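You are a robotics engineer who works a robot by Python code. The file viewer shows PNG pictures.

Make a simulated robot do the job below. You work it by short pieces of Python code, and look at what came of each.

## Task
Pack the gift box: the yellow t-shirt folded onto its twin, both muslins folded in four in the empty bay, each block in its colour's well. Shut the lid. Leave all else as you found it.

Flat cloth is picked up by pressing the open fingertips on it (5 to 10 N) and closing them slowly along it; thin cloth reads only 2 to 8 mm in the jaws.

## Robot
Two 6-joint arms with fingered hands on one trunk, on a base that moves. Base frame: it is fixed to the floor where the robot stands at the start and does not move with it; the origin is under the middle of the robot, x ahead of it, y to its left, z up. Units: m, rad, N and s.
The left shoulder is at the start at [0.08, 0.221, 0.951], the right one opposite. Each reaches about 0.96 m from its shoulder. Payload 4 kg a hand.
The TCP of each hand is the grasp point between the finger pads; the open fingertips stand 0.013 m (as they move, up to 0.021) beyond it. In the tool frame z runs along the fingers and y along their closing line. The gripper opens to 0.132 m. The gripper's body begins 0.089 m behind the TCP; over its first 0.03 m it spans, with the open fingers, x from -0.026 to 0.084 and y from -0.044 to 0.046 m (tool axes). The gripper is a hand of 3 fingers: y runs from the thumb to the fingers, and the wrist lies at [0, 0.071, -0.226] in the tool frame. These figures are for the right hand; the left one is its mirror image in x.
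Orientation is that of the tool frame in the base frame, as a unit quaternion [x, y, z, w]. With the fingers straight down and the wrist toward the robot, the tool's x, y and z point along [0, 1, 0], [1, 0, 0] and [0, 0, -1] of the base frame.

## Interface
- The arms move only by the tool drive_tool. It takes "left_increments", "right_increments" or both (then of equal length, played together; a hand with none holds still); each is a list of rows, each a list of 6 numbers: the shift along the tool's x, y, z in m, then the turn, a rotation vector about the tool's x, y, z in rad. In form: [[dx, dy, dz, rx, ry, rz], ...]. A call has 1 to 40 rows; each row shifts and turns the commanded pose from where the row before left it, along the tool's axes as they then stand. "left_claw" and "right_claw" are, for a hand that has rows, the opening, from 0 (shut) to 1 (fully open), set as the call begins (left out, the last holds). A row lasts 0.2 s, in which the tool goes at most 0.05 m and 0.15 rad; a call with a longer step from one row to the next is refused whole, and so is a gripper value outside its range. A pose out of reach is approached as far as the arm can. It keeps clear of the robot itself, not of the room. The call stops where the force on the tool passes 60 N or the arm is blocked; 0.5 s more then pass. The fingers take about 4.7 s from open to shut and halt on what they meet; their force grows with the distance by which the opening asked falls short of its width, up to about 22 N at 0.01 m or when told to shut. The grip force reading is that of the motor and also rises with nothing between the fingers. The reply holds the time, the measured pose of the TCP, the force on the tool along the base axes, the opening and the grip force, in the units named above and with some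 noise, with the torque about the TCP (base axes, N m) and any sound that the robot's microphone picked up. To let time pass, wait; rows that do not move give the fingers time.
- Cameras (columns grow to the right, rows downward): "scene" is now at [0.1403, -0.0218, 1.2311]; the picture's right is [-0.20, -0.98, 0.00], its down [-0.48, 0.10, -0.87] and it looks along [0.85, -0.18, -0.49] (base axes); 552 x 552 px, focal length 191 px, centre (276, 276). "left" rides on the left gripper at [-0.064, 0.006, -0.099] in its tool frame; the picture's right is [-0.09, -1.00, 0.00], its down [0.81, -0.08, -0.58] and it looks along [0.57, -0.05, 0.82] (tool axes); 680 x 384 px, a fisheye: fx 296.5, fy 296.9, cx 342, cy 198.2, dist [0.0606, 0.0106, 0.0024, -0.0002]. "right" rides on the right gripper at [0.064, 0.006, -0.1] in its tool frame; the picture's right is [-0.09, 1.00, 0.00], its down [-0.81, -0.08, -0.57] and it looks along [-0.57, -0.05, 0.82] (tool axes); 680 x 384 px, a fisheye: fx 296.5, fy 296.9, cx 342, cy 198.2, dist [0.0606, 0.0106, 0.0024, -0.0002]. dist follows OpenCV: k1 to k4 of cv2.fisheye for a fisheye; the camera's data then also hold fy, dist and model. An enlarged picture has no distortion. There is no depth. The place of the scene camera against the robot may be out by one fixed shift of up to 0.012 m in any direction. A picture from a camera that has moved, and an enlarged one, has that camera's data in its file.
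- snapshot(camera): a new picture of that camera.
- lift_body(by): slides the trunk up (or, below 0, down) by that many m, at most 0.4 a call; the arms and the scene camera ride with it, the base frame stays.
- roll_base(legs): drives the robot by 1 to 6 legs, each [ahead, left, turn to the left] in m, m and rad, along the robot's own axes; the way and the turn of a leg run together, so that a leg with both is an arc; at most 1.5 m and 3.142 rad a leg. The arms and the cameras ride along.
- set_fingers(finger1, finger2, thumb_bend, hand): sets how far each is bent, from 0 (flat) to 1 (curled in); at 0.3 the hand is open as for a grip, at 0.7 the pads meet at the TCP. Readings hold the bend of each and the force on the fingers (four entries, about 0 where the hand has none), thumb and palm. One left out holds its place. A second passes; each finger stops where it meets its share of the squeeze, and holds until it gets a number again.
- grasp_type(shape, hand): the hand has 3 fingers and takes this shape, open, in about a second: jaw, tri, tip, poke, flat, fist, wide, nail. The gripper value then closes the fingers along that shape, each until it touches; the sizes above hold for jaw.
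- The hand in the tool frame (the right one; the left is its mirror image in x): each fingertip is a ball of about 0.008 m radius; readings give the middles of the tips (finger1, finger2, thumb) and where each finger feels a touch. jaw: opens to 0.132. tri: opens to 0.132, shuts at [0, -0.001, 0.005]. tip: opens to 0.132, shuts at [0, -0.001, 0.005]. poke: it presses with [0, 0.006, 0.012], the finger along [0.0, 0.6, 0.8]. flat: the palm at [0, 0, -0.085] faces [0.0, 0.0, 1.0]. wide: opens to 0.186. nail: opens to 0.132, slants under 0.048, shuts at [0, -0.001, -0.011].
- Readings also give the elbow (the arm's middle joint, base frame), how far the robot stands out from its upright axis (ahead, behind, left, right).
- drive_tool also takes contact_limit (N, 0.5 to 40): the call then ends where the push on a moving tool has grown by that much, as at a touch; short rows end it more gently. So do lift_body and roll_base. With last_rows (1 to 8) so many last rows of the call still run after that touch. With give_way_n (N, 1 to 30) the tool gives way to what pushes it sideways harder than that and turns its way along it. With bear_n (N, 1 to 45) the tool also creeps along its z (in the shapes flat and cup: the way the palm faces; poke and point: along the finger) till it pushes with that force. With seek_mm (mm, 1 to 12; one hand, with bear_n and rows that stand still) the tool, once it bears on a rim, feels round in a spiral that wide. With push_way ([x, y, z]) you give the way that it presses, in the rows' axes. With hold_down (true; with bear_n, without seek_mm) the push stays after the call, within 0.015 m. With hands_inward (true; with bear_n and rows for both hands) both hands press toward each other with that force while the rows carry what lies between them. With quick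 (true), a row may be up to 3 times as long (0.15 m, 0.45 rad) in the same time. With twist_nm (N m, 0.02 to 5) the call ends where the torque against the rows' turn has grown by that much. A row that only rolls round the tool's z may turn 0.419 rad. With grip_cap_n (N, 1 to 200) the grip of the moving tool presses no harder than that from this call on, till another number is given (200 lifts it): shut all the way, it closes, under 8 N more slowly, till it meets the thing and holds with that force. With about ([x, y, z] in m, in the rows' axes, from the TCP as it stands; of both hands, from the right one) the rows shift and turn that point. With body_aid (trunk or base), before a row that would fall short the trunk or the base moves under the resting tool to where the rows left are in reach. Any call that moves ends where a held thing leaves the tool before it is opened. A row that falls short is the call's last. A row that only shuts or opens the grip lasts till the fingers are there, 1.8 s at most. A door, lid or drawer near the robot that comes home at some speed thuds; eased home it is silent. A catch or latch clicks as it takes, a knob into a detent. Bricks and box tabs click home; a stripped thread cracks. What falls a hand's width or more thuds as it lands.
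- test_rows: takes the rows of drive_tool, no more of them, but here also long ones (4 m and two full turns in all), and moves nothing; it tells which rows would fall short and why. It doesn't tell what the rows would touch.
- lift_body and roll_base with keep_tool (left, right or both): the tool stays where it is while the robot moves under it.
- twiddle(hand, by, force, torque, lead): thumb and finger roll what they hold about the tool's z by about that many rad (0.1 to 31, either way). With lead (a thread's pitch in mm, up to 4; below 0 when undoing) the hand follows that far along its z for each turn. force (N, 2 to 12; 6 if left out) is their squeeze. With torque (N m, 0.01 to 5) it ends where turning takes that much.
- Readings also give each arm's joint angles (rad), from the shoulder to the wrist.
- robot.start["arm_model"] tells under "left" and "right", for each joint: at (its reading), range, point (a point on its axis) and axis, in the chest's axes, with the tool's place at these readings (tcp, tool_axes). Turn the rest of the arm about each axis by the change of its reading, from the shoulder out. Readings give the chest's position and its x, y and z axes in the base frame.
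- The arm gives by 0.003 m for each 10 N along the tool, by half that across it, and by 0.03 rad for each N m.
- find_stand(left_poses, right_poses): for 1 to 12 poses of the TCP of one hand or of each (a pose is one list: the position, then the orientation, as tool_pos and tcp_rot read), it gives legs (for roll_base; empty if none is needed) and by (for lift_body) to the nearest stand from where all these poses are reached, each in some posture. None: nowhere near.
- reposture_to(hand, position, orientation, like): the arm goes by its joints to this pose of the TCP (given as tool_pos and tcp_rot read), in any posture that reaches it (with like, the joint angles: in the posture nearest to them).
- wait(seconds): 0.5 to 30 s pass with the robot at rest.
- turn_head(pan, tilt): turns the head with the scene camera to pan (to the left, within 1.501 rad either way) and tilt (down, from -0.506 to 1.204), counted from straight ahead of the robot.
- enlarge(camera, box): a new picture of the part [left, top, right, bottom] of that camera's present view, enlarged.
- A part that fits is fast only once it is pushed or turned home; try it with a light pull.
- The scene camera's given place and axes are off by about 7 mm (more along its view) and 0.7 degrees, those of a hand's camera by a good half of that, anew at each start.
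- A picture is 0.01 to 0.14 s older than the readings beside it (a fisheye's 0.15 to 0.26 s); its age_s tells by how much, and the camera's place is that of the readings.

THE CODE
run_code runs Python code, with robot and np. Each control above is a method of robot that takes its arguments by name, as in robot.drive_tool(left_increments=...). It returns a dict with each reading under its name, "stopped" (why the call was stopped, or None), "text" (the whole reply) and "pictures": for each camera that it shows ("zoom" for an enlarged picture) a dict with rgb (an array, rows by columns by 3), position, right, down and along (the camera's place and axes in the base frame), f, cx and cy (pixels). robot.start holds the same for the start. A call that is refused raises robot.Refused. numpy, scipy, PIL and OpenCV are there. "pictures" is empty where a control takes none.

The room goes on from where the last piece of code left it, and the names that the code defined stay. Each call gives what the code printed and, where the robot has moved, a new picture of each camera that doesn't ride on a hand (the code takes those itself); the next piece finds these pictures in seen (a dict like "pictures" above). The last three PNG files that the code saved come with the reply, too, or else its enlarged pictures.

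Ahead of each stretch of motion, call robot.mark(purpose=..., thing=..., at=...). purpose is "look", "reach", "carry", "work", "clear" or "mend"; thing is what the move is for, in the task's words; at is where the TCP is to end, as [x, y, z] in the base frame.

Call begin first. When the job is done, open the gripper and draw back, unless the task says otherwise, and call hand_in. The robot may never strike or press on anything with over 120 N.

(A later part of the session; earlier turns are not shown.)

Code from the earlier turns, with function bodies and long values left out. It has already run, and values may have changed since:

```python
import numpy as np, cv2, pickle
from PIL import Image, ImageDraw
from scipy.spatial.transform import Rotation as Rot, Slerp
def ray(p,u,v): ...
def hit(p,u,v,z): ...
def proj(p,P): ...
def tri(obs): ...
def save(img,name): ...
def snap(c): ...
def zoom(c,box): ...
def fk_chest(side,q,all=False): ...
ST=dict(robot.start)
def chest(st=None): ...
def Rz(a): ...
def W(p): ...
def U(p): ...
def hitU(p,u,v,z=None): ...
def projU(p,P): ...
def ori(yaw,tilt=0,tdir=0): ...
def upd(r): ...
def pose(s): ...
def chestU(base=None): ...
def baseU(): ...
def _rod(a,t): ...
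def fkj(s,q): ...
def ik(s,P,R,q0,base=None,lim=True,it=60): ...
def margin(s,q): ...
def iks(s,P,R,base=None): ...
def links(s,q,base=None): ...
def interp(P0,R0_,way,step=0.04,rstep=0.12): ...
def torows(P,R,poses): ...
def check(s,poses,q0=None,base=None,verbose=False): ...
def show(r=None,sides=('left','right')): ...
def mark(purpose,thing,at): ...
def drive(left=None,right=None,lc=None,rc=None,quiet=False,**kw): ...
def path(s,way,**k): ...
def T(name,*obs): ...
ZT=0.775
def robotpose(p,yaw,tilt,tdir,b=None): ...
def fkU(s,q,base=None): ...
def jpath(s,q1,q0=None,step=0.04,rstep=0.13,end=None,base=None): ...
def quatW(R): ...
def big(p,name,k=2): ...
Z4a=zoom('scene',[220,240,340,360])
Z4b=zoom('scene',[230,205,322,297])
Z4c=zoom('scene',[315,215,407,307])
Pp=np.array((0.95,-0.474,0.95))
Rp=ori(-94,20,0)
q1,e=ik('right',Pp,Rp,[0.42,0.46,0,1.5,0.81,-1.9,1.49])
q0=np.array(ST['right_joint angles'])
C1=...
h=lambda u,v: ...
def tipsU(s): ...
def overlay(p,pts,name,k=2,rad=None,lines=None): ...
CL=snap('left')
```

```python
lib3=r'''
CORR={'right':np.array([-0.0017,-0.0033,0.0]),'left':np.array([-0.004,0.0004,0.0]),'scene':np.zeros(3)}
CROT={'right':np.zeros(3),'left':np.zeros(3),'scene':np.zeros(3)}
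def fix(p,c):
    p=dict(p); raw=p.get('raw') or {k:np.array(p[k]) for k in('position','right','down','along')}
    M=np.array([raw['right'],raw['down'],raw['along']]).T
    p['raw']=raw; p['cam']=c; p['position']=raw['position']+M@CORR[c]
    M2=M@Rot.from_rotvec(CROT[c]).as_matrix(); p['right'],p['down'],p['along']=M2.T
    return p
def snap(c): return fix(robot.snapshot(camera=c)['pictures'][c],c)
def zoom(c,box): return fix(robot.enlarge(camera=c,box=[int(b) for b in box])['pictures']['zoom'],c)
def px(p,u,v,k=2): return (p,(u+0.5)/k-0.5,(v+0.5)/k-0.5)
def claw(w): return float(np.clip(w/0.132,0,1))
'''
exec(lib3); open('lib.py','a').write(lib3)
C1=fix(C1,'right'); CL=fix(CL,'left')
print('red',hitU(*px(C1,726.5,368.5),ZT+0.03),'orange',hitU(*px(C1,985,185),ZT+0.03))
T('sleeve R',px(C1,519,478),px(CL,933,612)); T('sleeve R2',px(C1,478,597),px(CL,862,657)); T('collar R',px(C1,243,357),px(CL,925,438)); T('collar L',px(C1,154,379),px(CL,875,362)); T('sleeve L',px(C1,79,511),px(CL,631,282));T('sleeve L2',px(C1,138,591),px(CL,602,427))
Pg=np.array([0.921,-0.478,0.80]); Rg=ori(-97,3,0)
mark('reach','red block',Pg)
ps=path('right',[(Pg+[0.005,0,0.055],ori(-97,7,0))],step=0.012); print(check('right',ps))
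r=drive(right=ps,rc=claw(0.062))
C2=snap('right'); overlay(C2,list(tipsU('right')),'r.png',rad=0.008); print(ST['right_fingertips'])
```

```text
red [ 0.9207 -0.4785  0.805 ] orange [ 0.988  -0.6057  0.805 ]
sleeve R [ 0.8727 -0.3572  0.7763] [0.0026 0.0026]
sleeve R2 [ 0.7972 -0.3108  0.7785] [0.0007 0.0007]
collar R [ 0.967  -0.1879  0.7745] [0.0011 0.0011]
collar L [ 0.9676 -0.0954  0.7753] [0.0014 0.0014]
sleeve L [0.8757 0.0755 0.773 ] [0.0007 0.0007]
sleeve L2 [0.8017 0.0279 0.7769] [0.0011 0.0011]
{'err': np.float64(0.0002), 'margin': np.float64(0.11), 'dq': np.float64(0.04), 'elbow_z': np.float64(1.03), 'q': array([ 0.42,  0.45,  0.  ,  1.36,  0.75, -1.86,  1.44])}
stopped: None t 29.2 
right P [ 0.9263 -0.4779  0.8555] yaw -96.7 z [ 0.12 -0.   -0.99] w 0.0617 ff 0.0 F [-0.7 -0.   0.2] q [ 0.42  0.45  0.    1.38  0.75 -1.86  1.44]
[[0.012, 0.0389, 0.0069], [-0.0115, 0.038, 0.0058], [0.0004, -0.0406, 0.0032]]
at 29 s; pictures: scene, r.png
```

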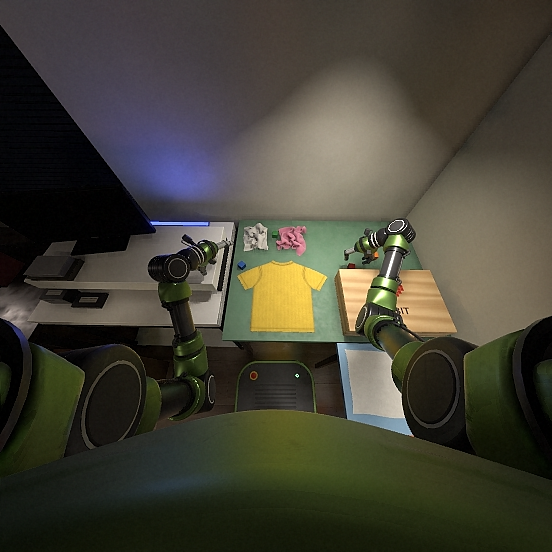

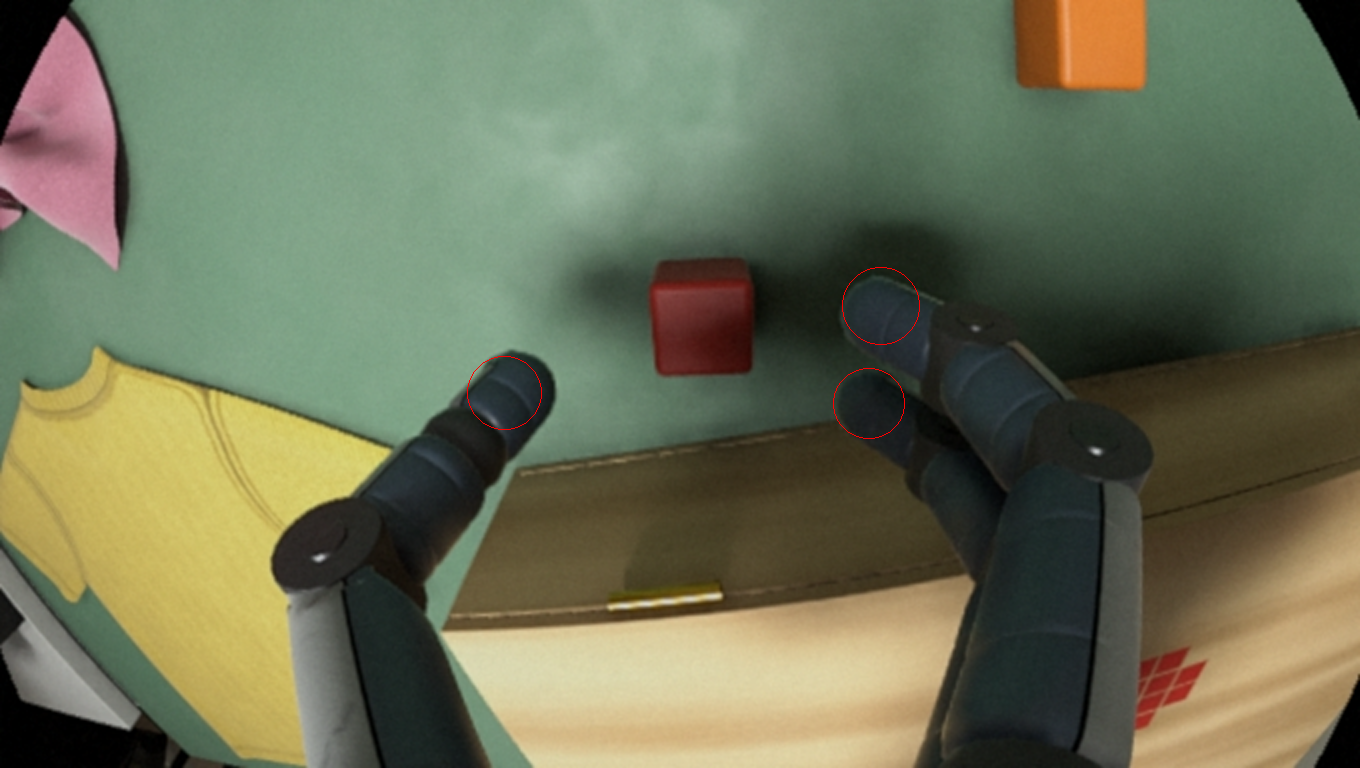

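```python
ZT=0.772
c=[hitU(*px(C2,u,v),ZT+0.03) for u,v in [(649,283),(755,281),(753,374),(655,376)]]; print(np.round(c,4),np.mean(c,0))
T('box BL bot',px(C1,580,479),px(C2,519,470)); T('hinge',px(C1,695,536),px(C2,665,598))
Pg=np.r_[np.mean(c,0)[:2],ZT+0.021]; Rg=ori(-97,3,0)
ps=path('right',[(Pg,Rg)],step=0.025)
r=drive(right=ps)
r=drive(right=[pose('right')],rc=0.0,grip_cap_n=10)
print(ST['right_fingertips'],ST['right_finger forces'])
C3=snap('right'); big(C3,'r.png')
```

```text
[[ 0.9343 -0.4659  0.802 ]
 [ 0.929  -0.495   0.802 ]
 [ 0.9007 -0.4898  0.802 ]
 [ 0.9058 -0.4609  0.802 ]] [ 0.9175 -0.4779  0.802 ]
box BL bot [ 0.8637 -0.392   0.7737] [0.0011 0.0011]
hinge [ 0.8642 -0.4573  0.8514] [0.0001 0.0001]
stopped: None t 30.3 
right P [ 0.9178 -0.4777  0.7951] yaw -96.8 z [ 0.05  0.   -1.  ] w 0.0617 ff 0.0 F [ 1.3 -0.8  4.7] q [ 0.42  0.46  0.    1.19  0.7  -1.78  1.36]
stopped: None t 32.5 
right P [ 0.9173 -0.4776  0.7944] yaw -96.9 z [ 0.05 -0.   -1.  ] w 0.0309 ff 10.0 F [ 0.4 -0.6  3.7] q [ 0.42  0.46  0.    1.19  0.7  -1.78  1.36]
[[0.012, 0.0229, 0.0056], [-0.0123, 0.0288, 0.0044], [0.0004, -0.0179, 0.0032]] [7.6, 3.2, 0.1, 0.0, 7.4, 0.0]
at 32 s; pictures: scene, r.png
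```

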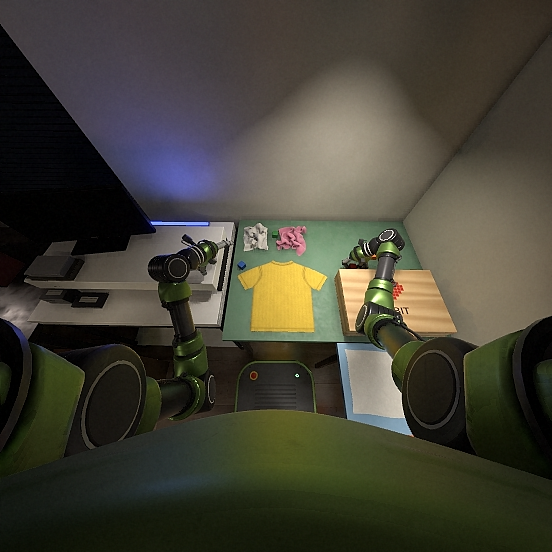

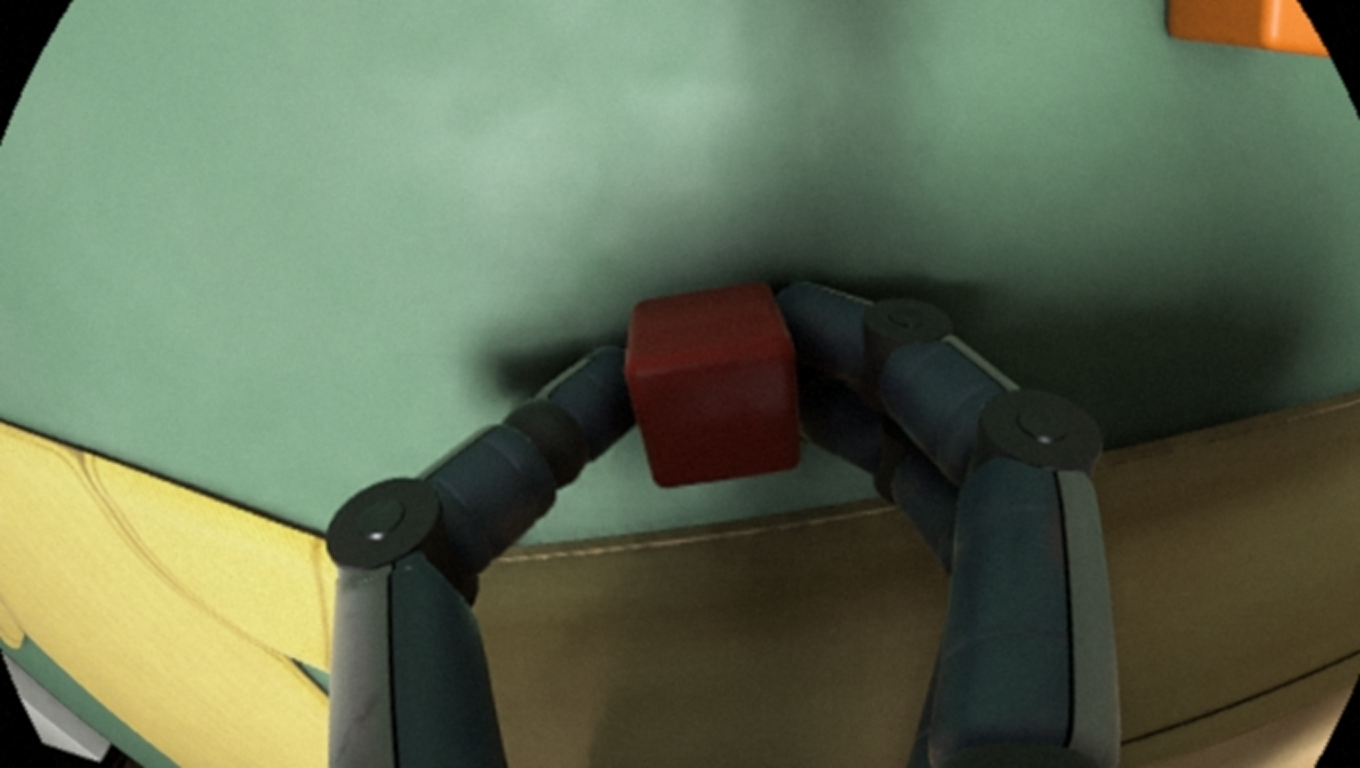

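```python
Ps=np.array([1.008,-0.325,0.797])
mark('carry','red block',Ps)
P,R=pose('right')
ps=path('right',[(P+[0.004,0,0.02],None,2),(P+[0.025,0.02,0.04],ori(-95,5,0),1),(Ps+[-0.01,-0.02,0.038],ori(-91,5,0)),(Ps+[0,0,0.018],ori(-90,4,0),1),(Ps+[0,0,0.006],ori(-90,3,0),1)],step=0.035); print(check('right',ps))
r=drive(right=ps); print(ST['right_fingertips'],ST['right_finger forces'])
r=drive(right=path('right',[(Ps+[0,0,-0.004],ori(-90,3,0),3)]),contact_limit=3)
C4=snap('right'); big(C4,'r.png')
```

```text
{'err': np.float64(0.0001), 'margin': np.float64(0.2), 'dq': np.float64(0.15), 'elbow_z': np.float64(1.03), 'q': array([ 0.12,  0.68,  0.  ,  0.84,  0.7 , -1.56,  1.42])}
stopped: None t 34.9 
right P [ 1.0086 -0.3247  0.8014] yaw -90.0 z [ 0.05  0.01 -1.  ] w 0.0286 ff 9.7 F [-0.5 -0.3 -0.2] q [ 0.12  0.67  0.    0.86  0.7  -1.57  1.43]
[[0.0118, 0.0233, 0.0065], [-0.0124, 0.0271, 0.0038], [0.0005, -0.0191, 0.0032]] [7.4, 0.3, 0.0, 0.0, 7.7, 0.0]
stopped: None t 36.0 
right P [ 1.008  -0.3251  0.7944] yaw -90.0 z [ 0.05 -0.01 -1.  ] w 0.0286 ff 9.9 F [-0.1  0.2  1.3] q [ 0.12  0.67  0.    0.84  0.7  -1.55  1.41]
at 36 s; pictures: scene, r.png
```

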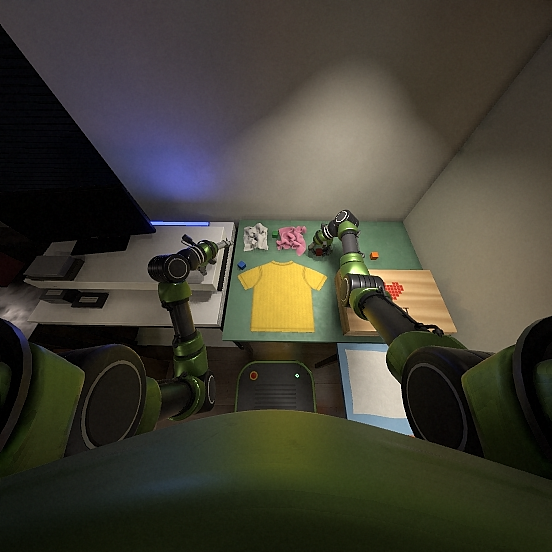

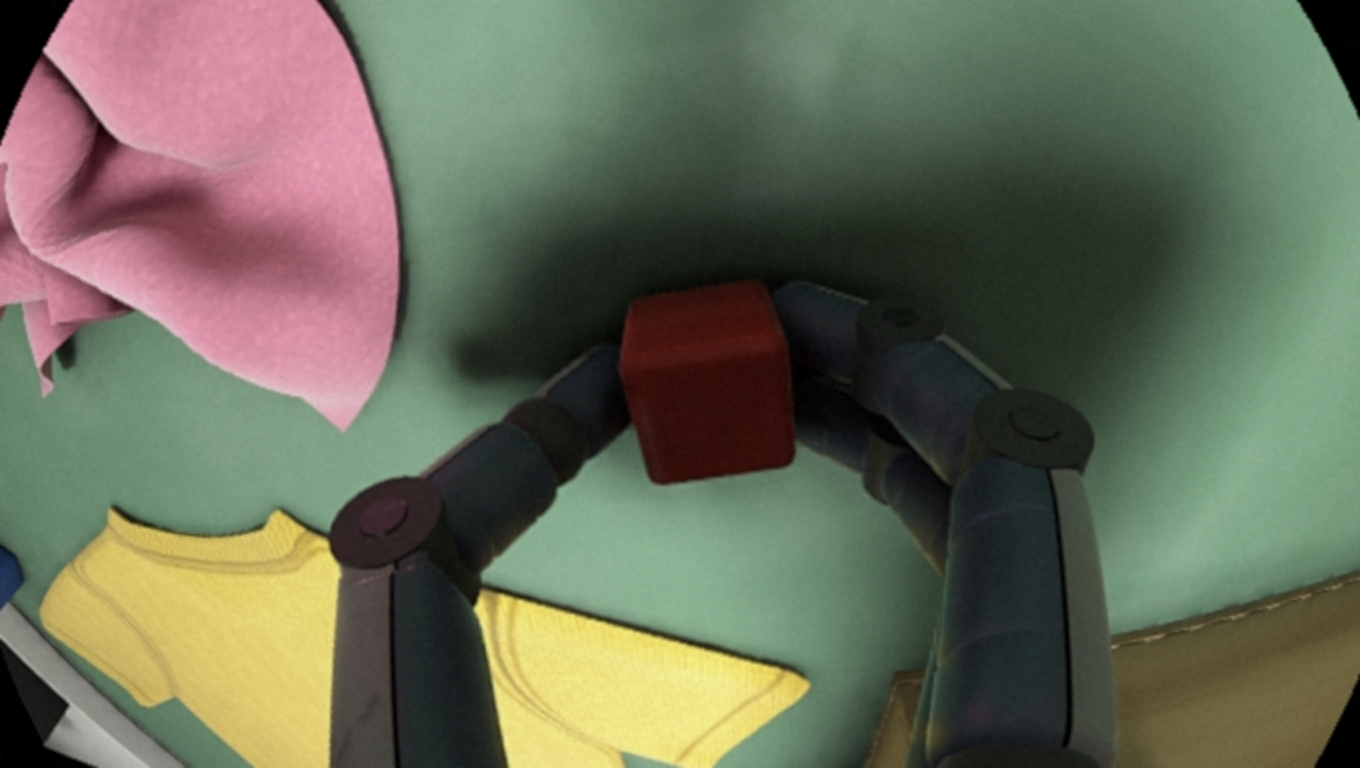

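```python
P,R=pose('right')
mark('clear','red block',P+[0,0,0.06])
r=drive(right=path('right',[(P+[0,0,0.002],None,1),(P+[0,0,0.003],None,2),(P+[0,0,0.03],None,1),(P+[0,-0.005,0.06],None,1)]),rc=claw(0.062),quiet=True)
Po=np.array([0.985,-0.606,0.803]); Ro=ori(-94,22,0)
mark('reach','orange block',Po)
ps=path('right',[(Po+[-0.005,0.06,0.065],ori(-94,20,0)),(Po-Ro[:,2]*0.05,Ro)]); print(check('right',ps))
r=drive(right=ps)
C5=snap('right'); big(C5,'r.png')
```

```text
{'err': np.float64(0.0), 'margin': np.float64(0.26), 'dq': np.float64(0.08), 'elbow_z': np.float64(1.05), 'q': array([ 0.63,  0.62,  0.  ,  1.03,  0.81, -1.73,  0.98])}
stopped: None t 39.7 
right P [ 0.9658 -0.6069  0.8484] yaw -93.6 z [ 0.37  0.   -0.93] w 0.0617 ff 0.1 F [-0.6  0.2 -0.8] q [ 0.63  0.61  0.    1.04  0.81 -1.74  0.98]
at 40 s; pictures: scene, r.png
```

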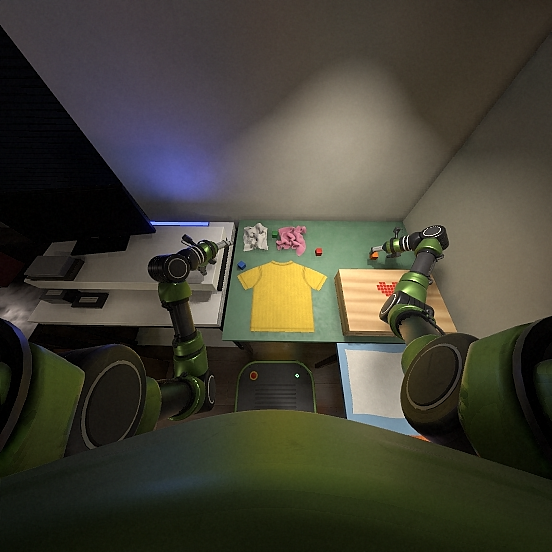

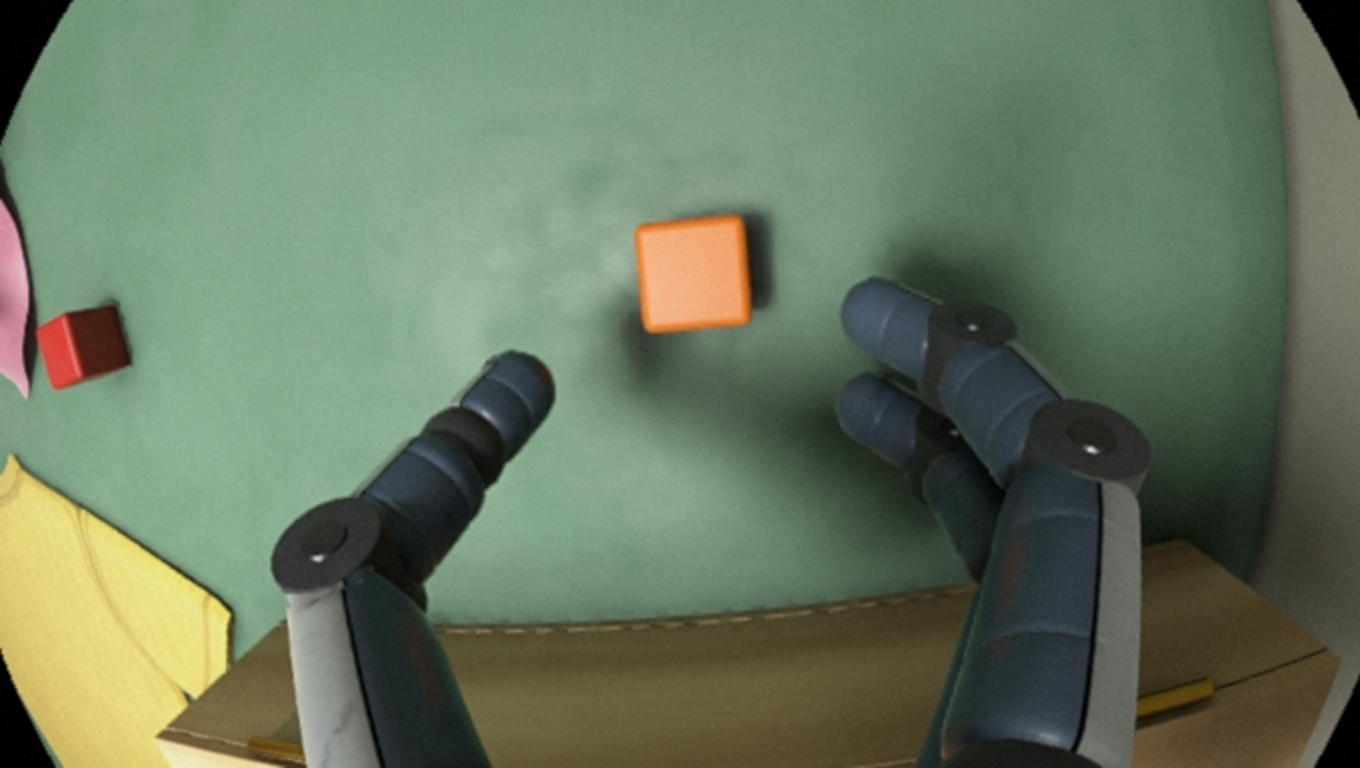

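```python
ZT=0.775
c=np.array([hitU(*px(C5,u,v),ZT+0.03) for u,v in [(635,226),(743,214),(752,323),(645,334)]]); print(np.round(c,4),np.mean(c,0))
T('orange',px(C5,694,274),px(C1,985,185))
yaw=np.degrees(np.arctan2(*((c[1]-c[0])+(c[2]-c[3]))[1::-1])); print(yaw)
Ro=ori(yaw,22,0)
Po=np.r_[np.mean(c,0)[:2],ZT+0.0175]-Ro[:,2]*0.010; print(Po)
r=drive(right=path('right',[(Po,Ro)],step=0.02))
r=drive(right=[pose('right')],rc=0.0,grip_cap_n=10); print(ST['right_fingertips'],ST['right_finger forces'])
C6=snap('right'); big(C6,'r.png')
```

```text
[[ 1.0023 -0.5941  0.805 ]
 [ 1.0011 -0.6229  0.805 ]
 [ 0.972  -0.6214  0.805 ]
 [ 0.9731 -0.5922  0.805 ]] [ 0.9872 -0.6077  0.805 ]
orange [ 0.9876 -0.6076  0.8012] [0.0005 0.0005]
-92.1864515382802
[ 0.9834 -0.6077  0.8018]
stopped: None t 40.9 
right P [ 0.9838 -0.6071  0.8017] yaw -92.0 z [ 0.38  0.   -0.93] w 0.0617 ff 0.0 F [-0.6 -0.1  0.1] q [ 0.62  0.7   0.    0.75  0.78 -1.6   0.82]
stopped: None t 43.0 
right P [ 0.9839 -0.607   0.8019] yaw -92.0 z [ 0.38  0.   -0.93] w 0.027 ff 10.4 F [-0.4 -0.2  0.1] q [ 0.61  0.7   0.    0.75  0.78 -1.6   0.82]
[[0.0119, 0.0215, 0.0044], [-0.0113, 0.0212, 0.0048], [0.0002, -0.0216, 0.0035]] [4.7, 4.3, 0.0, 0.0, 9.0, 0.1]
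at 43 s; pictures: scene, r.png
```

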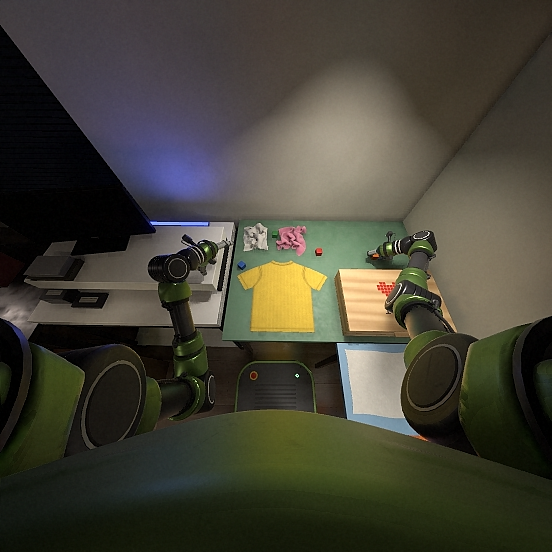

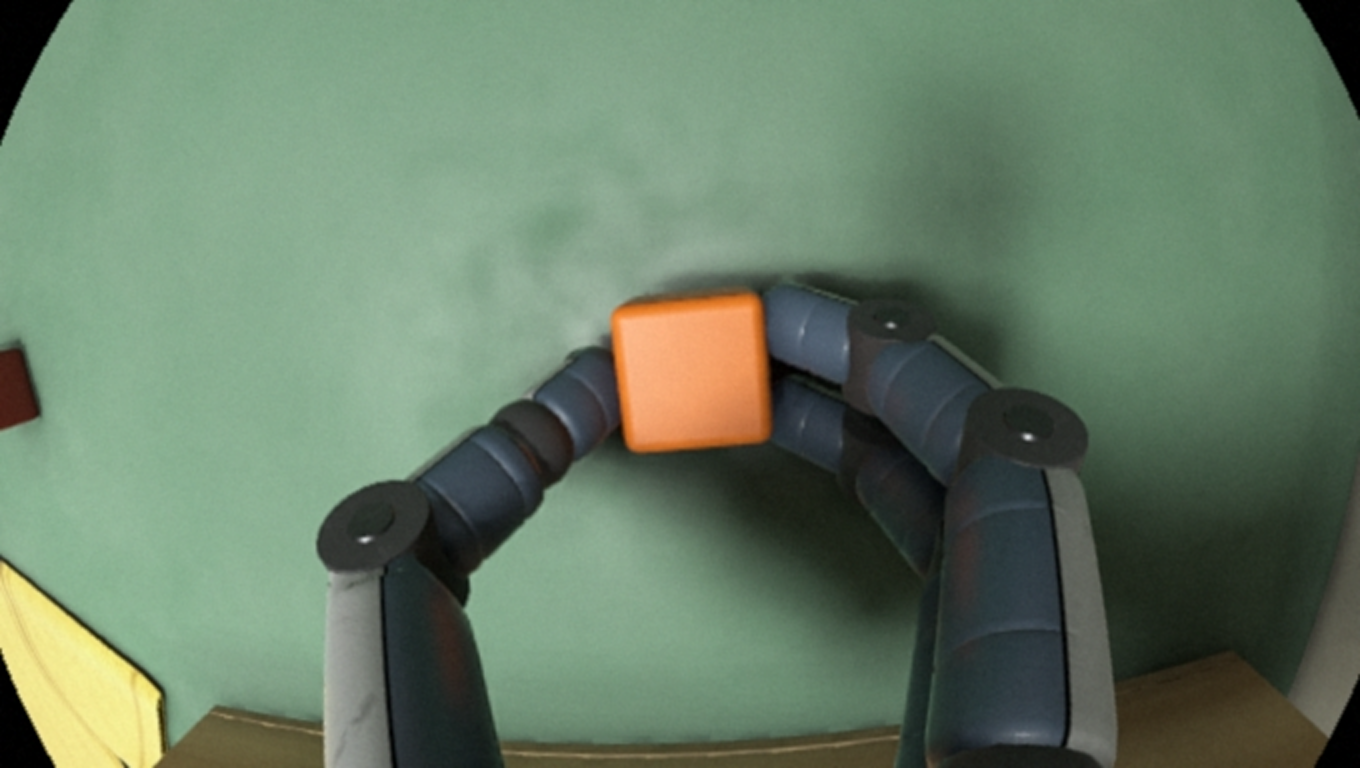

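```python
P,R=pose('right'); Ps=np.array([1.066,-0.335,P[2]]); Rs=ori(-90,22,0)
mark('carry','orange block',Ps)
ps=path('right',[(P+[0.0,0,0.02],None,1),(P+[0.015,0.03,0.045],None,1),(Ps+[0.0,-0.03,0.04],Rs),(Ps+[0,0,0.018],Rs,1),(Ps+[0,0,0.006],Rs,1)],step=0.04); print(check('right',ps))
r=drive(right=ps)
r=drive(right=path('right',[(Ps+[0,0,-0.002],Rs,2)]),contact_limit=3)
C7=snap('right'); big(C7,'r.png')
# plan the lid
for tilt in (25,35,45):
    for q in iks('right',(0.60,-0.597,0.865),ori(180,tilt,0)): print(tilt,q.round(2),links('right',q)[3].round(2),links('right',q)[5].round(2))
for tilt in (10,20,30):
    for q in iks('right',(0.935,-0.597,1.11),ori(180,tilt,0)): print('end',tilt,q.round(2),links('right',q)[3].round(2),links('right',q)[5].round(2))
```

```text
{'err': np.float64(0.0001), 'margin': np.float64(0.34), 'dq': np.float64(0.13), 'elbow_z': np.float64(1.06), 'q': array([ 0.13,  0.62,  0.  ,  0.9 ,  0.76, -1.34,  1.19])}
stopped: None t 45.5 
right P [ 1.0669 -0.3349  0.8085] yaw -90.3 z [ 0.37  0.   -0.93] w 0.0276 ff 10.7 F [-0.4 -0.1 -1. ] q [ 0.13  0.62  0.    0.93  0.76 -1.34  1.2 ]
stopped: None t 46.4 
right P [ 1.0661 -0.3345  0.801 ] yaw -89.8 z [ 0.37  0.   -0.93] w 0.0277 ff 9.9 F [-0.3  0.1  1.3] q [ 0.14  0.62  0.    0.89  0.77 -1.33  1.18]
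25 [ 1.41 -0.28  0.    2.14  1.11 -1.55  1.9 ] [ 0.38 -0.26  0.98] [ 0.44 -0.6   1.04]
25 [ 1.41 -0.28  0.    2.14 -2.04  1.55 -1.25] [ 0.38 -0.26  0.98] [ 0.44 -0.6   1.04]
35 [ 1.52 -0.3   0.    2.06  1.3  -1.56  1.77] [ 0.39 -0.25  0.98] [ 0.41 -0.6   1.01]
35 [ 1.52 -0.3   0.    2.06 -1.84  1.56 -1.37] [ 0.39 -0.25  0.98] [ 0.41 -0.6   1.01]
45 [ 1.6  -0.31  0.    1.97  1.48 -1.6   1.66] [ 0.4  -0.25  0.98] [ 0.39 -0.6   0.97]
45 [ 1.6  -0.31  0.    1.97 -1.66  1.6  -1.49] [ 0.4  -0.25  0.98] [ 0.39 -0.6   0.97]
end 10 [ 0.56  0.66  0.    1.79  0.42 -1.66  2.8 ] [ 0.62 -0.47  1.08] [ 0.83 -0.6   1.32]
end 10 [ 0.56  0.66  0.    1.79 -2.73  1.66 -0.34] [ 0.62 -0.47  1.08] [ 0.83 -0.6   1.32]
end 20 [ 0.6   0.56  0.    1.9   0.51 -1.51  2.78] [ 0.59 -0.46  1.05] [ 0.79 -0.6   1.3 ]
end 20 [ 0.6   0.56  0.    1.9  -2.64  1.51 -0.36] [ 0.59 -0.46  1.06] [ 0.79 -0.6   1.3 ]
end 30 [ 0.64  0.46  0.    1.97  0.61 -1.34  2.74] [ 0.56 -0.45  1.03] [ 0.76 -0.6   1.27]
end 30 [ 0.64  0.46  0.    1.97 -2.54  1.34 -0.4 ] [ 0.56 -0.45  1.03] [ 0.76 -0.6   1.27]
at 46 s; pictures: scene, r.png
```

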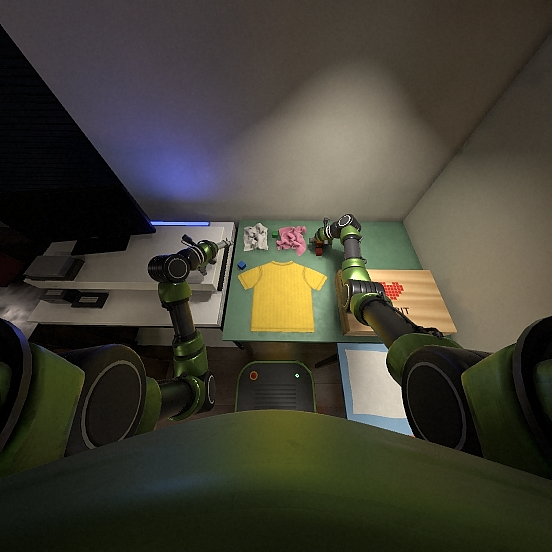

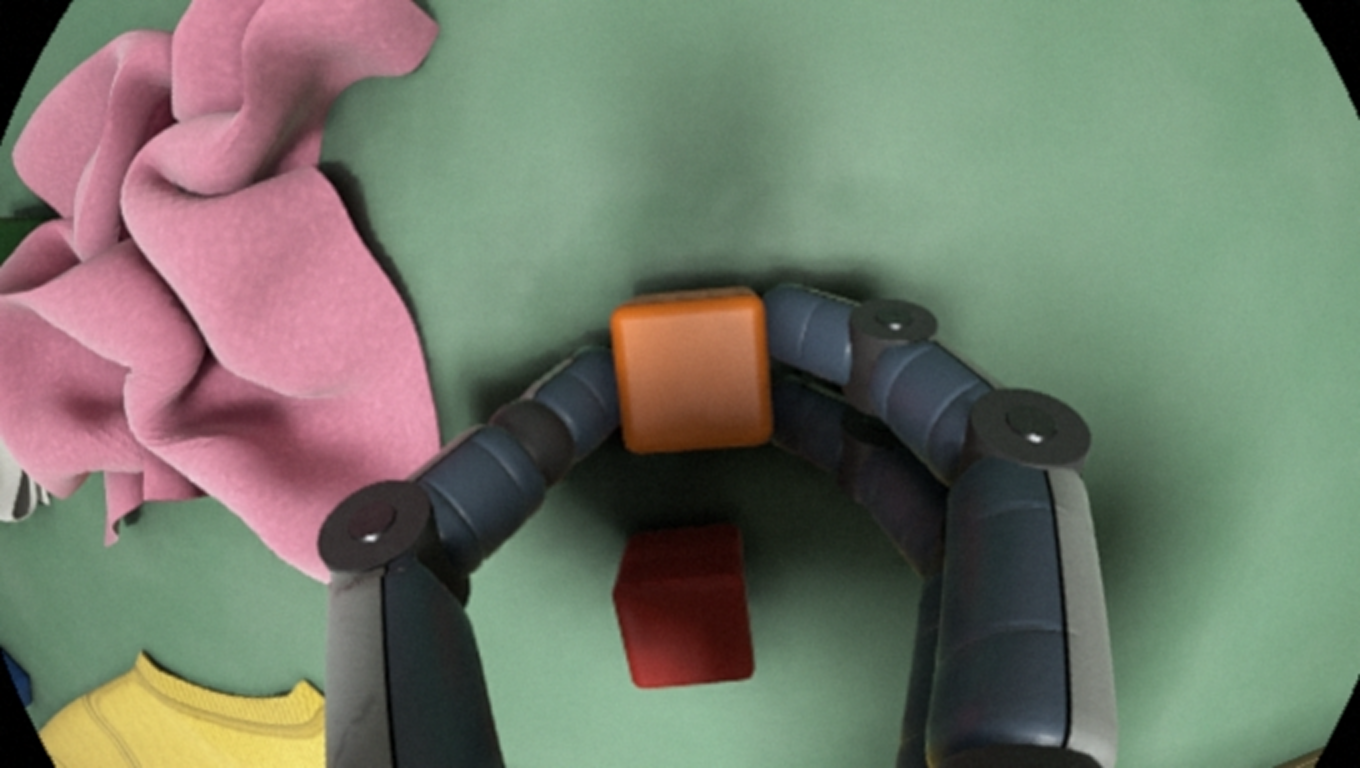

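```python
P,R=pose('right')
Pt=np.array([0.575,-0.597,0.925]); Rt=ori(180,35,0)
up=[(P+[0,0,0.002],None,2),(P+[0,0,0.03],None,1),(P+[-0.01,0,0.07],None,1),(P+[-0.05,-0.01,0.12],ori(-95,24,0),2)]
ps=path('right',up+[(Pt,Rt)],step=0.045,rstep=0.14); print(len(ps),check('right',ps))
ps2=ps+interp(Pt,Rt,[((0.57,-0.597,0.865),Rt)])
print(robot.test_rows(right_increments=torows(P,R,ps2))['text'])
```

```text
18 {'err': np.float64(0.0001), 'margin': np.float64(0.26), 'dq': np.float64(0.18), 'elbow_z': np.float64(0.97), 'q': array([ 1.61, -0.28,  0.  ,  2.22,  1.34, -1.69,  1.92])}
every row is in reach
right fingertips at the last pose, as now bent (base frame): [[0.757, -0.324, 0.847], [0.747, -0.302, 0.847], [0.782, -0.299, 0.873]]
at 46 s; pictures: scene
```

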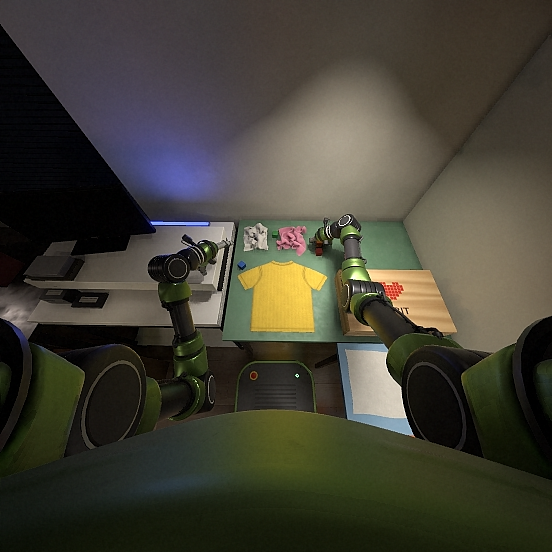

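```python
mark('clear','orange block',P+[0,0,0.03])
r=drive(right=ps[:3],rc=claw(0.05),quiet=True)
mark('reach','gift box lid',Pt)
r=drive(right=path('right',up[2:]+[(Pt,Rt)],step=0.045,rstep=0.14))
C8=snap('right'); big(C8,'r.png'); print(ST['right_fingertips'])
```

```text
stopped: None t 52.5 
right P [ 0.5745 -0.596   0.9261] yaw -179.9 z [ 0.57  0.   -0.82] w 0.0498 ff 0.2 F [-0.5  0.9 -0.8] q [ 1.61 -0.28  0.    2.23  1.34 -1.7   1.93]
[[0.0121, 0.0335, 0.0047], [-0.0119, 0.0339, 0.0052], [0.0002, -0.0337, 0.0044]]
at 52 s; pictures: scene, r.png
```

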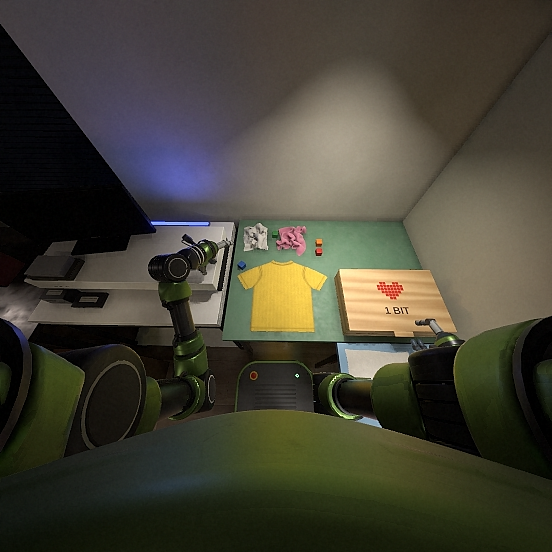

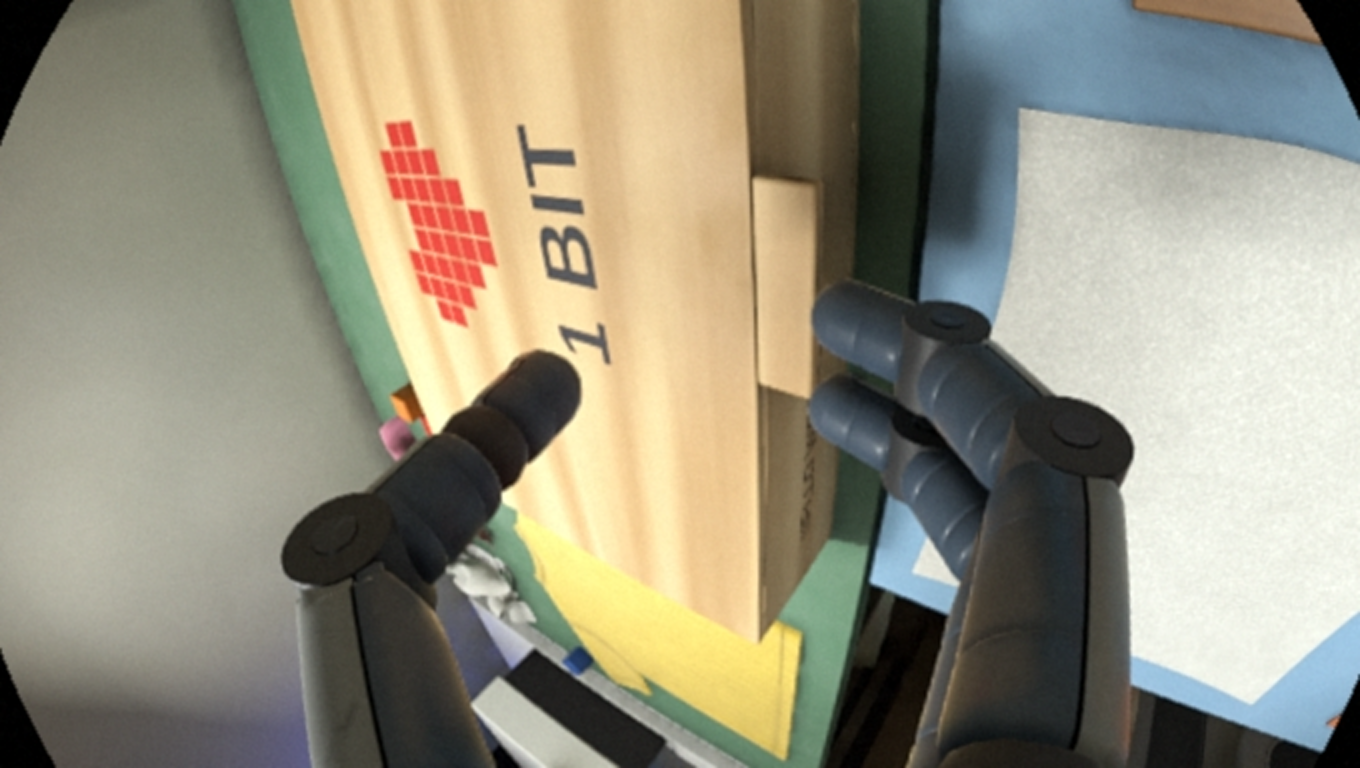

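```python
Z5a=zoom('scene',[328,235,462,369]); Z5b=zoom('right',[300,50,460,230]); Z5c=zoom('scene',[225,215,345,335])
```

```text
at 52 s; pictures: 068_zoom.png, 069_zoom.png, 070_zoom.png
```

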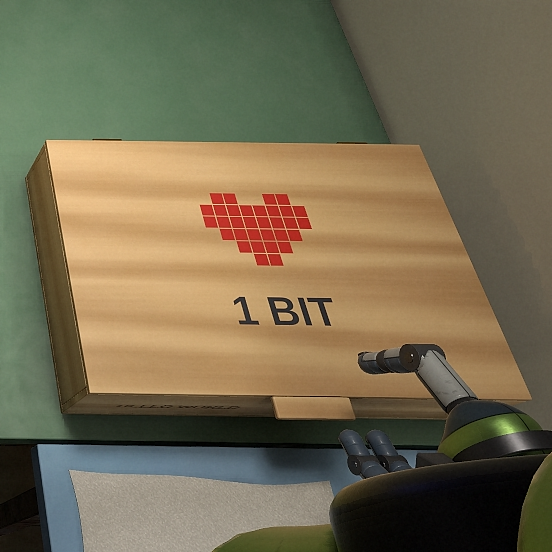

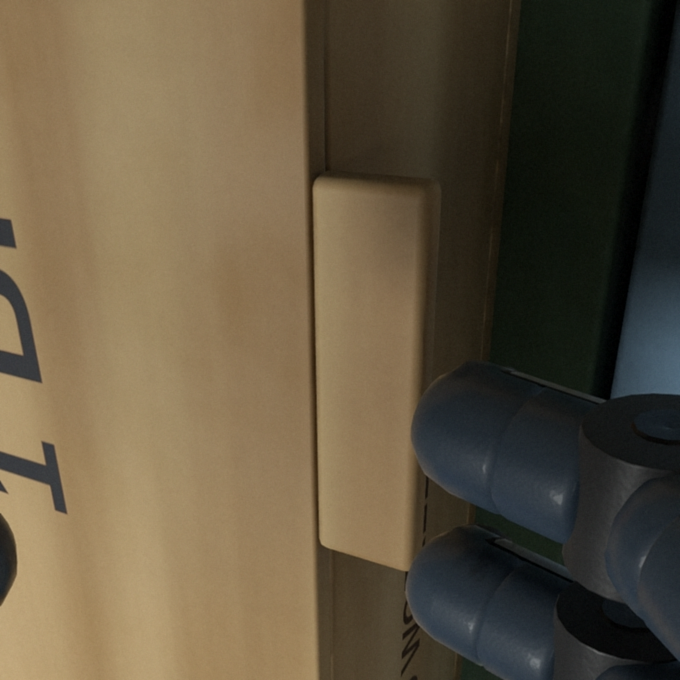

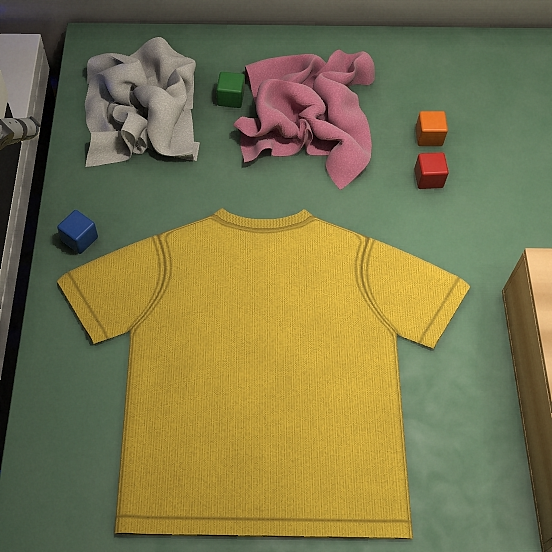

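```python
from scipy.optimize import least_squares
for n_ in ('Z4a','Z4b','Z4c','S4'): globals()[n_]=fix(globals()[n_],'scene')
OBS={
'slR':[px(C1,519,478),px(CL,933,612),(Z4a,494,172),px(C4,810,686)],
'slR2':[px(C1,478,597),px(CL,862,657),(Z4a,458,235)],
'colR':[px(C1,243,357),px(CL,925,438),(Z4a,329,95),px(C2,97,347),px(C4,278,509)],
'colL':[px(C1,154,379),px(CL,875,362),(Z4a,245,94),px(C4,110,507)],
'slL':[px(C1,79,511),px(CL,631,282),(Z4a,80,167)],
'slL2':[px(C1,138,591),px(CL,602,427),(Z4a,116,229)],
'hemL':[px(CL,455,657),(Z4a,138,421),px(C8,788,759)],
'hemR':[px(C8,803,631),(Z4a,436,424)],
'BL':[px(C1,535,558),(Z5a,46,140),px(C5,155,737)],
'BR':[px(C1,1352,432),(Z5a,418,145),px(C5,1340,660)],
'FL':[px(C8,758,641),(Z5a,89,393)],
'tBR':[px(C8,753,177),(Z5a,350,398)],'tFR':[px(C8,820,183),(Z5a,355,418)],'tBL':[px(C8,758,384),(Z5a,273,397)],'tFL':[px(C8,811,398),(Z5a,277,418)],
'h1':[px(C8,497,264),(Z5a,257,266)],'h2':[px(C8,492,238),(Z5a,283,266)],
'or':[px(C1,985,185),px(C5,694,274),(Z4c,360.5,237)],'red':[px(C1,726.5,368.5),px(C2,703,328),(Z4c,222.5,305.5)],
'blue':[px(CL,733,242),(Z4b,69,353)],'pinkc':[px(C1,279,297),(Z4b,415,307),px(C4,344,433),px(C2,117,270)],
'greyc':[px(CL,811,142),(Z4b,81,278)],
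}
tp=tipsU('right'); 
KN=[(px(C8,850,317),tp[0]),(px(C8,843,410),tp[1]),(px(C8,544,387),tp[2]),((Z5a,369,363),tp[2]),((Z5a,349,440),tp[1]),((Z5a,377,440),tp[0])]
tl=tipsU('left'); KN+=[(px(CL,367,292),tl[0]),(px(CL,384,381),tl[1]),(px(CL,1008,393),tl[2])]
names=list(OBS); X0=np.array([U(tri(OBS[n])[0]) for n in names])
def setc(x):
    for i,c in enumerate(('scene','right','left')): CORR[c]=x[6*i:6*i+3]; CROT[c]=x[6*i+3:6*i+6]
def res(x):
    setc(x); out=[]
    for n,X in zip(names,x[18:].reshape(-1,3)):
        for p,u,v in OBS[n]:
            p=fix(p,p['cam']); out+=list((projU(p,X)[0]-[u,v])/(1.2 if p['cam']=='scene' else 0.9))
    for (p,u,v),X in KN:
        p=fix(p,p['cam']); out+=list((projU(p,X)[0]-[u,v])/2.5)
    sg=np.r_[[0.009]*3,[0.012]*3,[0.004]*3,[0.007]*3,[0.004]*3,[0.007]*3]
    return np.r_[out,x[:18]/sg]
sol=least_squares(res,np.r_[np.zeros(18),X0.ravel()],loss='soft_l1',x_scale=0.01); setc(sol.x)
print(CORR,CROT,np.sqrt(np.mean(res(sol.x)**2)))
PTS=dict(zip(names,sol.x[18:].reshape(-1,3)))
for n in names: print(n,PTS[n].round(4))
```

```text
{'right': array([-0.0011, -0.0042, -0.0045]), 'left': array([-0.0042, -0.0003, -0.0074]), 'scene': array([-0.0009, -0.0022, -0.0075])} {'right': array([-0.0038, -0.0061, -0.0054]), 'left': array([-0.0087, -0.002 , -0.002 ]), 'scene': array([-0.0079,  0.0037, -0.0024])} 0.9631839525490445
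slR [ 0.8702 -0.3573  0.7837]
slR2 [ 0.7959 -0.311   0.7844]
colR [ 0.9661 -0.1876  0.78  ]
colL [ 0.9664 -0.0947  0.7807]
slL [0.8734 0.0778 0.7801]
slL2 [0.7995 0.0314 0.7847]
hemL [ 0.6116 -0.0027  0.7758]
hemR [ 0.6094 -0.2731  0.7782]
BL [ 0.8654 -0.3911  0.8633]
BR [ 0.8634 -0.7903  0.8666]
FL [ 0.5975 -0.3884  0.8622]
tBR [ 0.5933 -0.6235  0.8655]
tFR [ 0.5748 -0.6231  0.8627]
tBL [ 0.5943 -0.5541  0.8652]
tFL [ 0.5758 -0.5533  0.8631]
h1 [ 0.7227 -0.5771  0.865 ]
h2 [ 0.712  -0.5938  0.8727]
or [ 0.989  -0.6073  0.8055]
red [ 0.9209 -0.4781  0.8065]
blue [0.9282 0.0586 0.806 ]
pinkc [ 0.9947 -0.2285  0.7805]
greyc [1.0224 0.0605 0.7819]
at 52 s; pictures: none, as the robot has not moved
```

```python
ZT=0.777; VT=-0.589
Rt=ori(180,35,0)
mark('reach','gift box lid',(0.607,VT,0.865))
r=drive(right=path('right',[((0.580,VT,0.885),Rt,2),((0.583,VT,0.865),Rt,1)]))
r=drive(right=path('right',[((0.607,VT,0.865),Rt,3)]),contact_limit=3)
print(tipsU('right'),ST['right_finger forces'])
Z6=zoom('right',[240,90,520,300])
```

```text
stopped: None t 53.6 
right P [ 0.5831 -0.5891  0.8643] yaw -179.9 z [ 0.57  0.   -0.82] w 0.0498 ff 0.0 F [-0.6  0.2 -0.4] q [ 1.58 -0.33  0.    2.08  1.31 -1.62  1.75]
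stopped: None t 55.0 
right P [ 0.6073 -0.5896  0.8651] yaw -180.0 z [ 0.58 -0.   -0.82] w 0.0498 ff 0.1 F [-1.1  0.7 -0.5] q [ 1.49 -0.32  0.    2.08  1.3  -1.53  1.77]
[[ 0.5826 -0.6017  0.842 ]
 [ 0.5826 -0.5777  0.8413]
 [ 0.6373 -0.5898  0.8809]] [0.0, 0.0, 0.0, 0.1, 0.0, 0.0]
at 55 s; pictures: scene, 073_zoom.png
```

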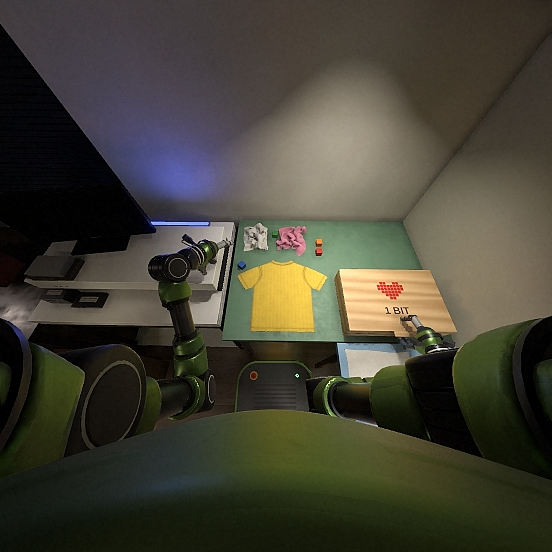

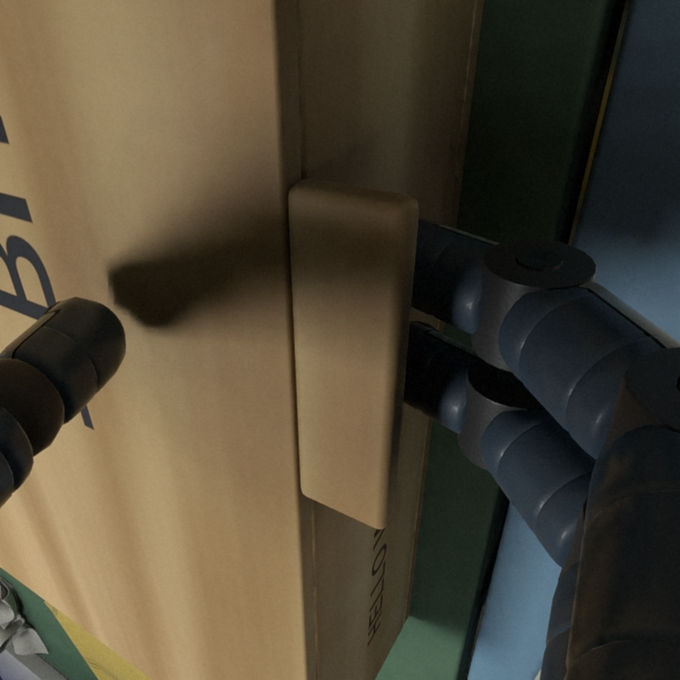

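```python
H=np.array([0.868,0.857])
def lidpt(th,r_,n_):
    t=np.radians(th); q=H+r_*np.array([-np.cos(t),np.sin(t)])+n_*np.array([np.sin(t),np.cos(t)]); return np.array([q[0],VT,q[1]])
def hookpose(th,phi,r_=0.284,n_=-0.0125,yf=0.0337):
    R=ori(180,phi,0); return (lidpt(th,r_,n_)-R@np.array([0,yf,0.005]),R)
mark('work','gift box lid',lidpt(100,0.27,0))
r=drive(right=[hookpose(t,35) for t in (1,2.5,4,6)],contact_limit=15); print(ST['right_finger forces'],r['text'][-300:])
if not r['stopped']:
    r=drive(right=[hookpose(t,35+t/8,r_=0.284-0.006*(t-6)/24) for t in (9,13,18,23,27,30)]); print(ST['right_finger forces'])
C9=snap('right'); big(C9,'r.png')
```

```text
stopped: None t 56.8 
right P [ 0.6087 -0.5892  0.8972] yaw 179.9 z [ 0.58 -0.   -0.82] w 0.0503 ff 0.1 F [-1.3  0.4 -3. ] q [ 1.49 -0.31  0.    2.17  1.3  -1.56  1.87]
[0.7, 0.7, 0.1, 0.1, 0.0, 0.0] , -0.698]
trunk travel left (down, up): [-0.604, 0.236]
robot x, y, heading: [0.3309, 0.0335, 0.433]
stands out: [0.58, 0.29, 0.33, 0.57]
chest position: [0.3331, 0.0302, 1.3509]
chest axes: [[0.9068, 0.4215, -0.0011], [-0.4215, 0.9068, 0.0002], [0.0011, 0.0002, 1.0]]
head pan, tilt: [-0.002, 1.049]
stopped: None t 58.4 
right P [ 0.6451 -0.5887  1.0106] yaw 179.9 z [ 0.62 -0.   -0.78] w 0.0501 ff 0.0 F [-1.6  0.3 -2.7] q [ 1.38 -0.2   0.    2.39  1.29 -1.53  2.22]
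[0.8, 0.5, 0.1, 0.1, 0.1, 0.0]
at 58 s; pictures: scene, r.png
```

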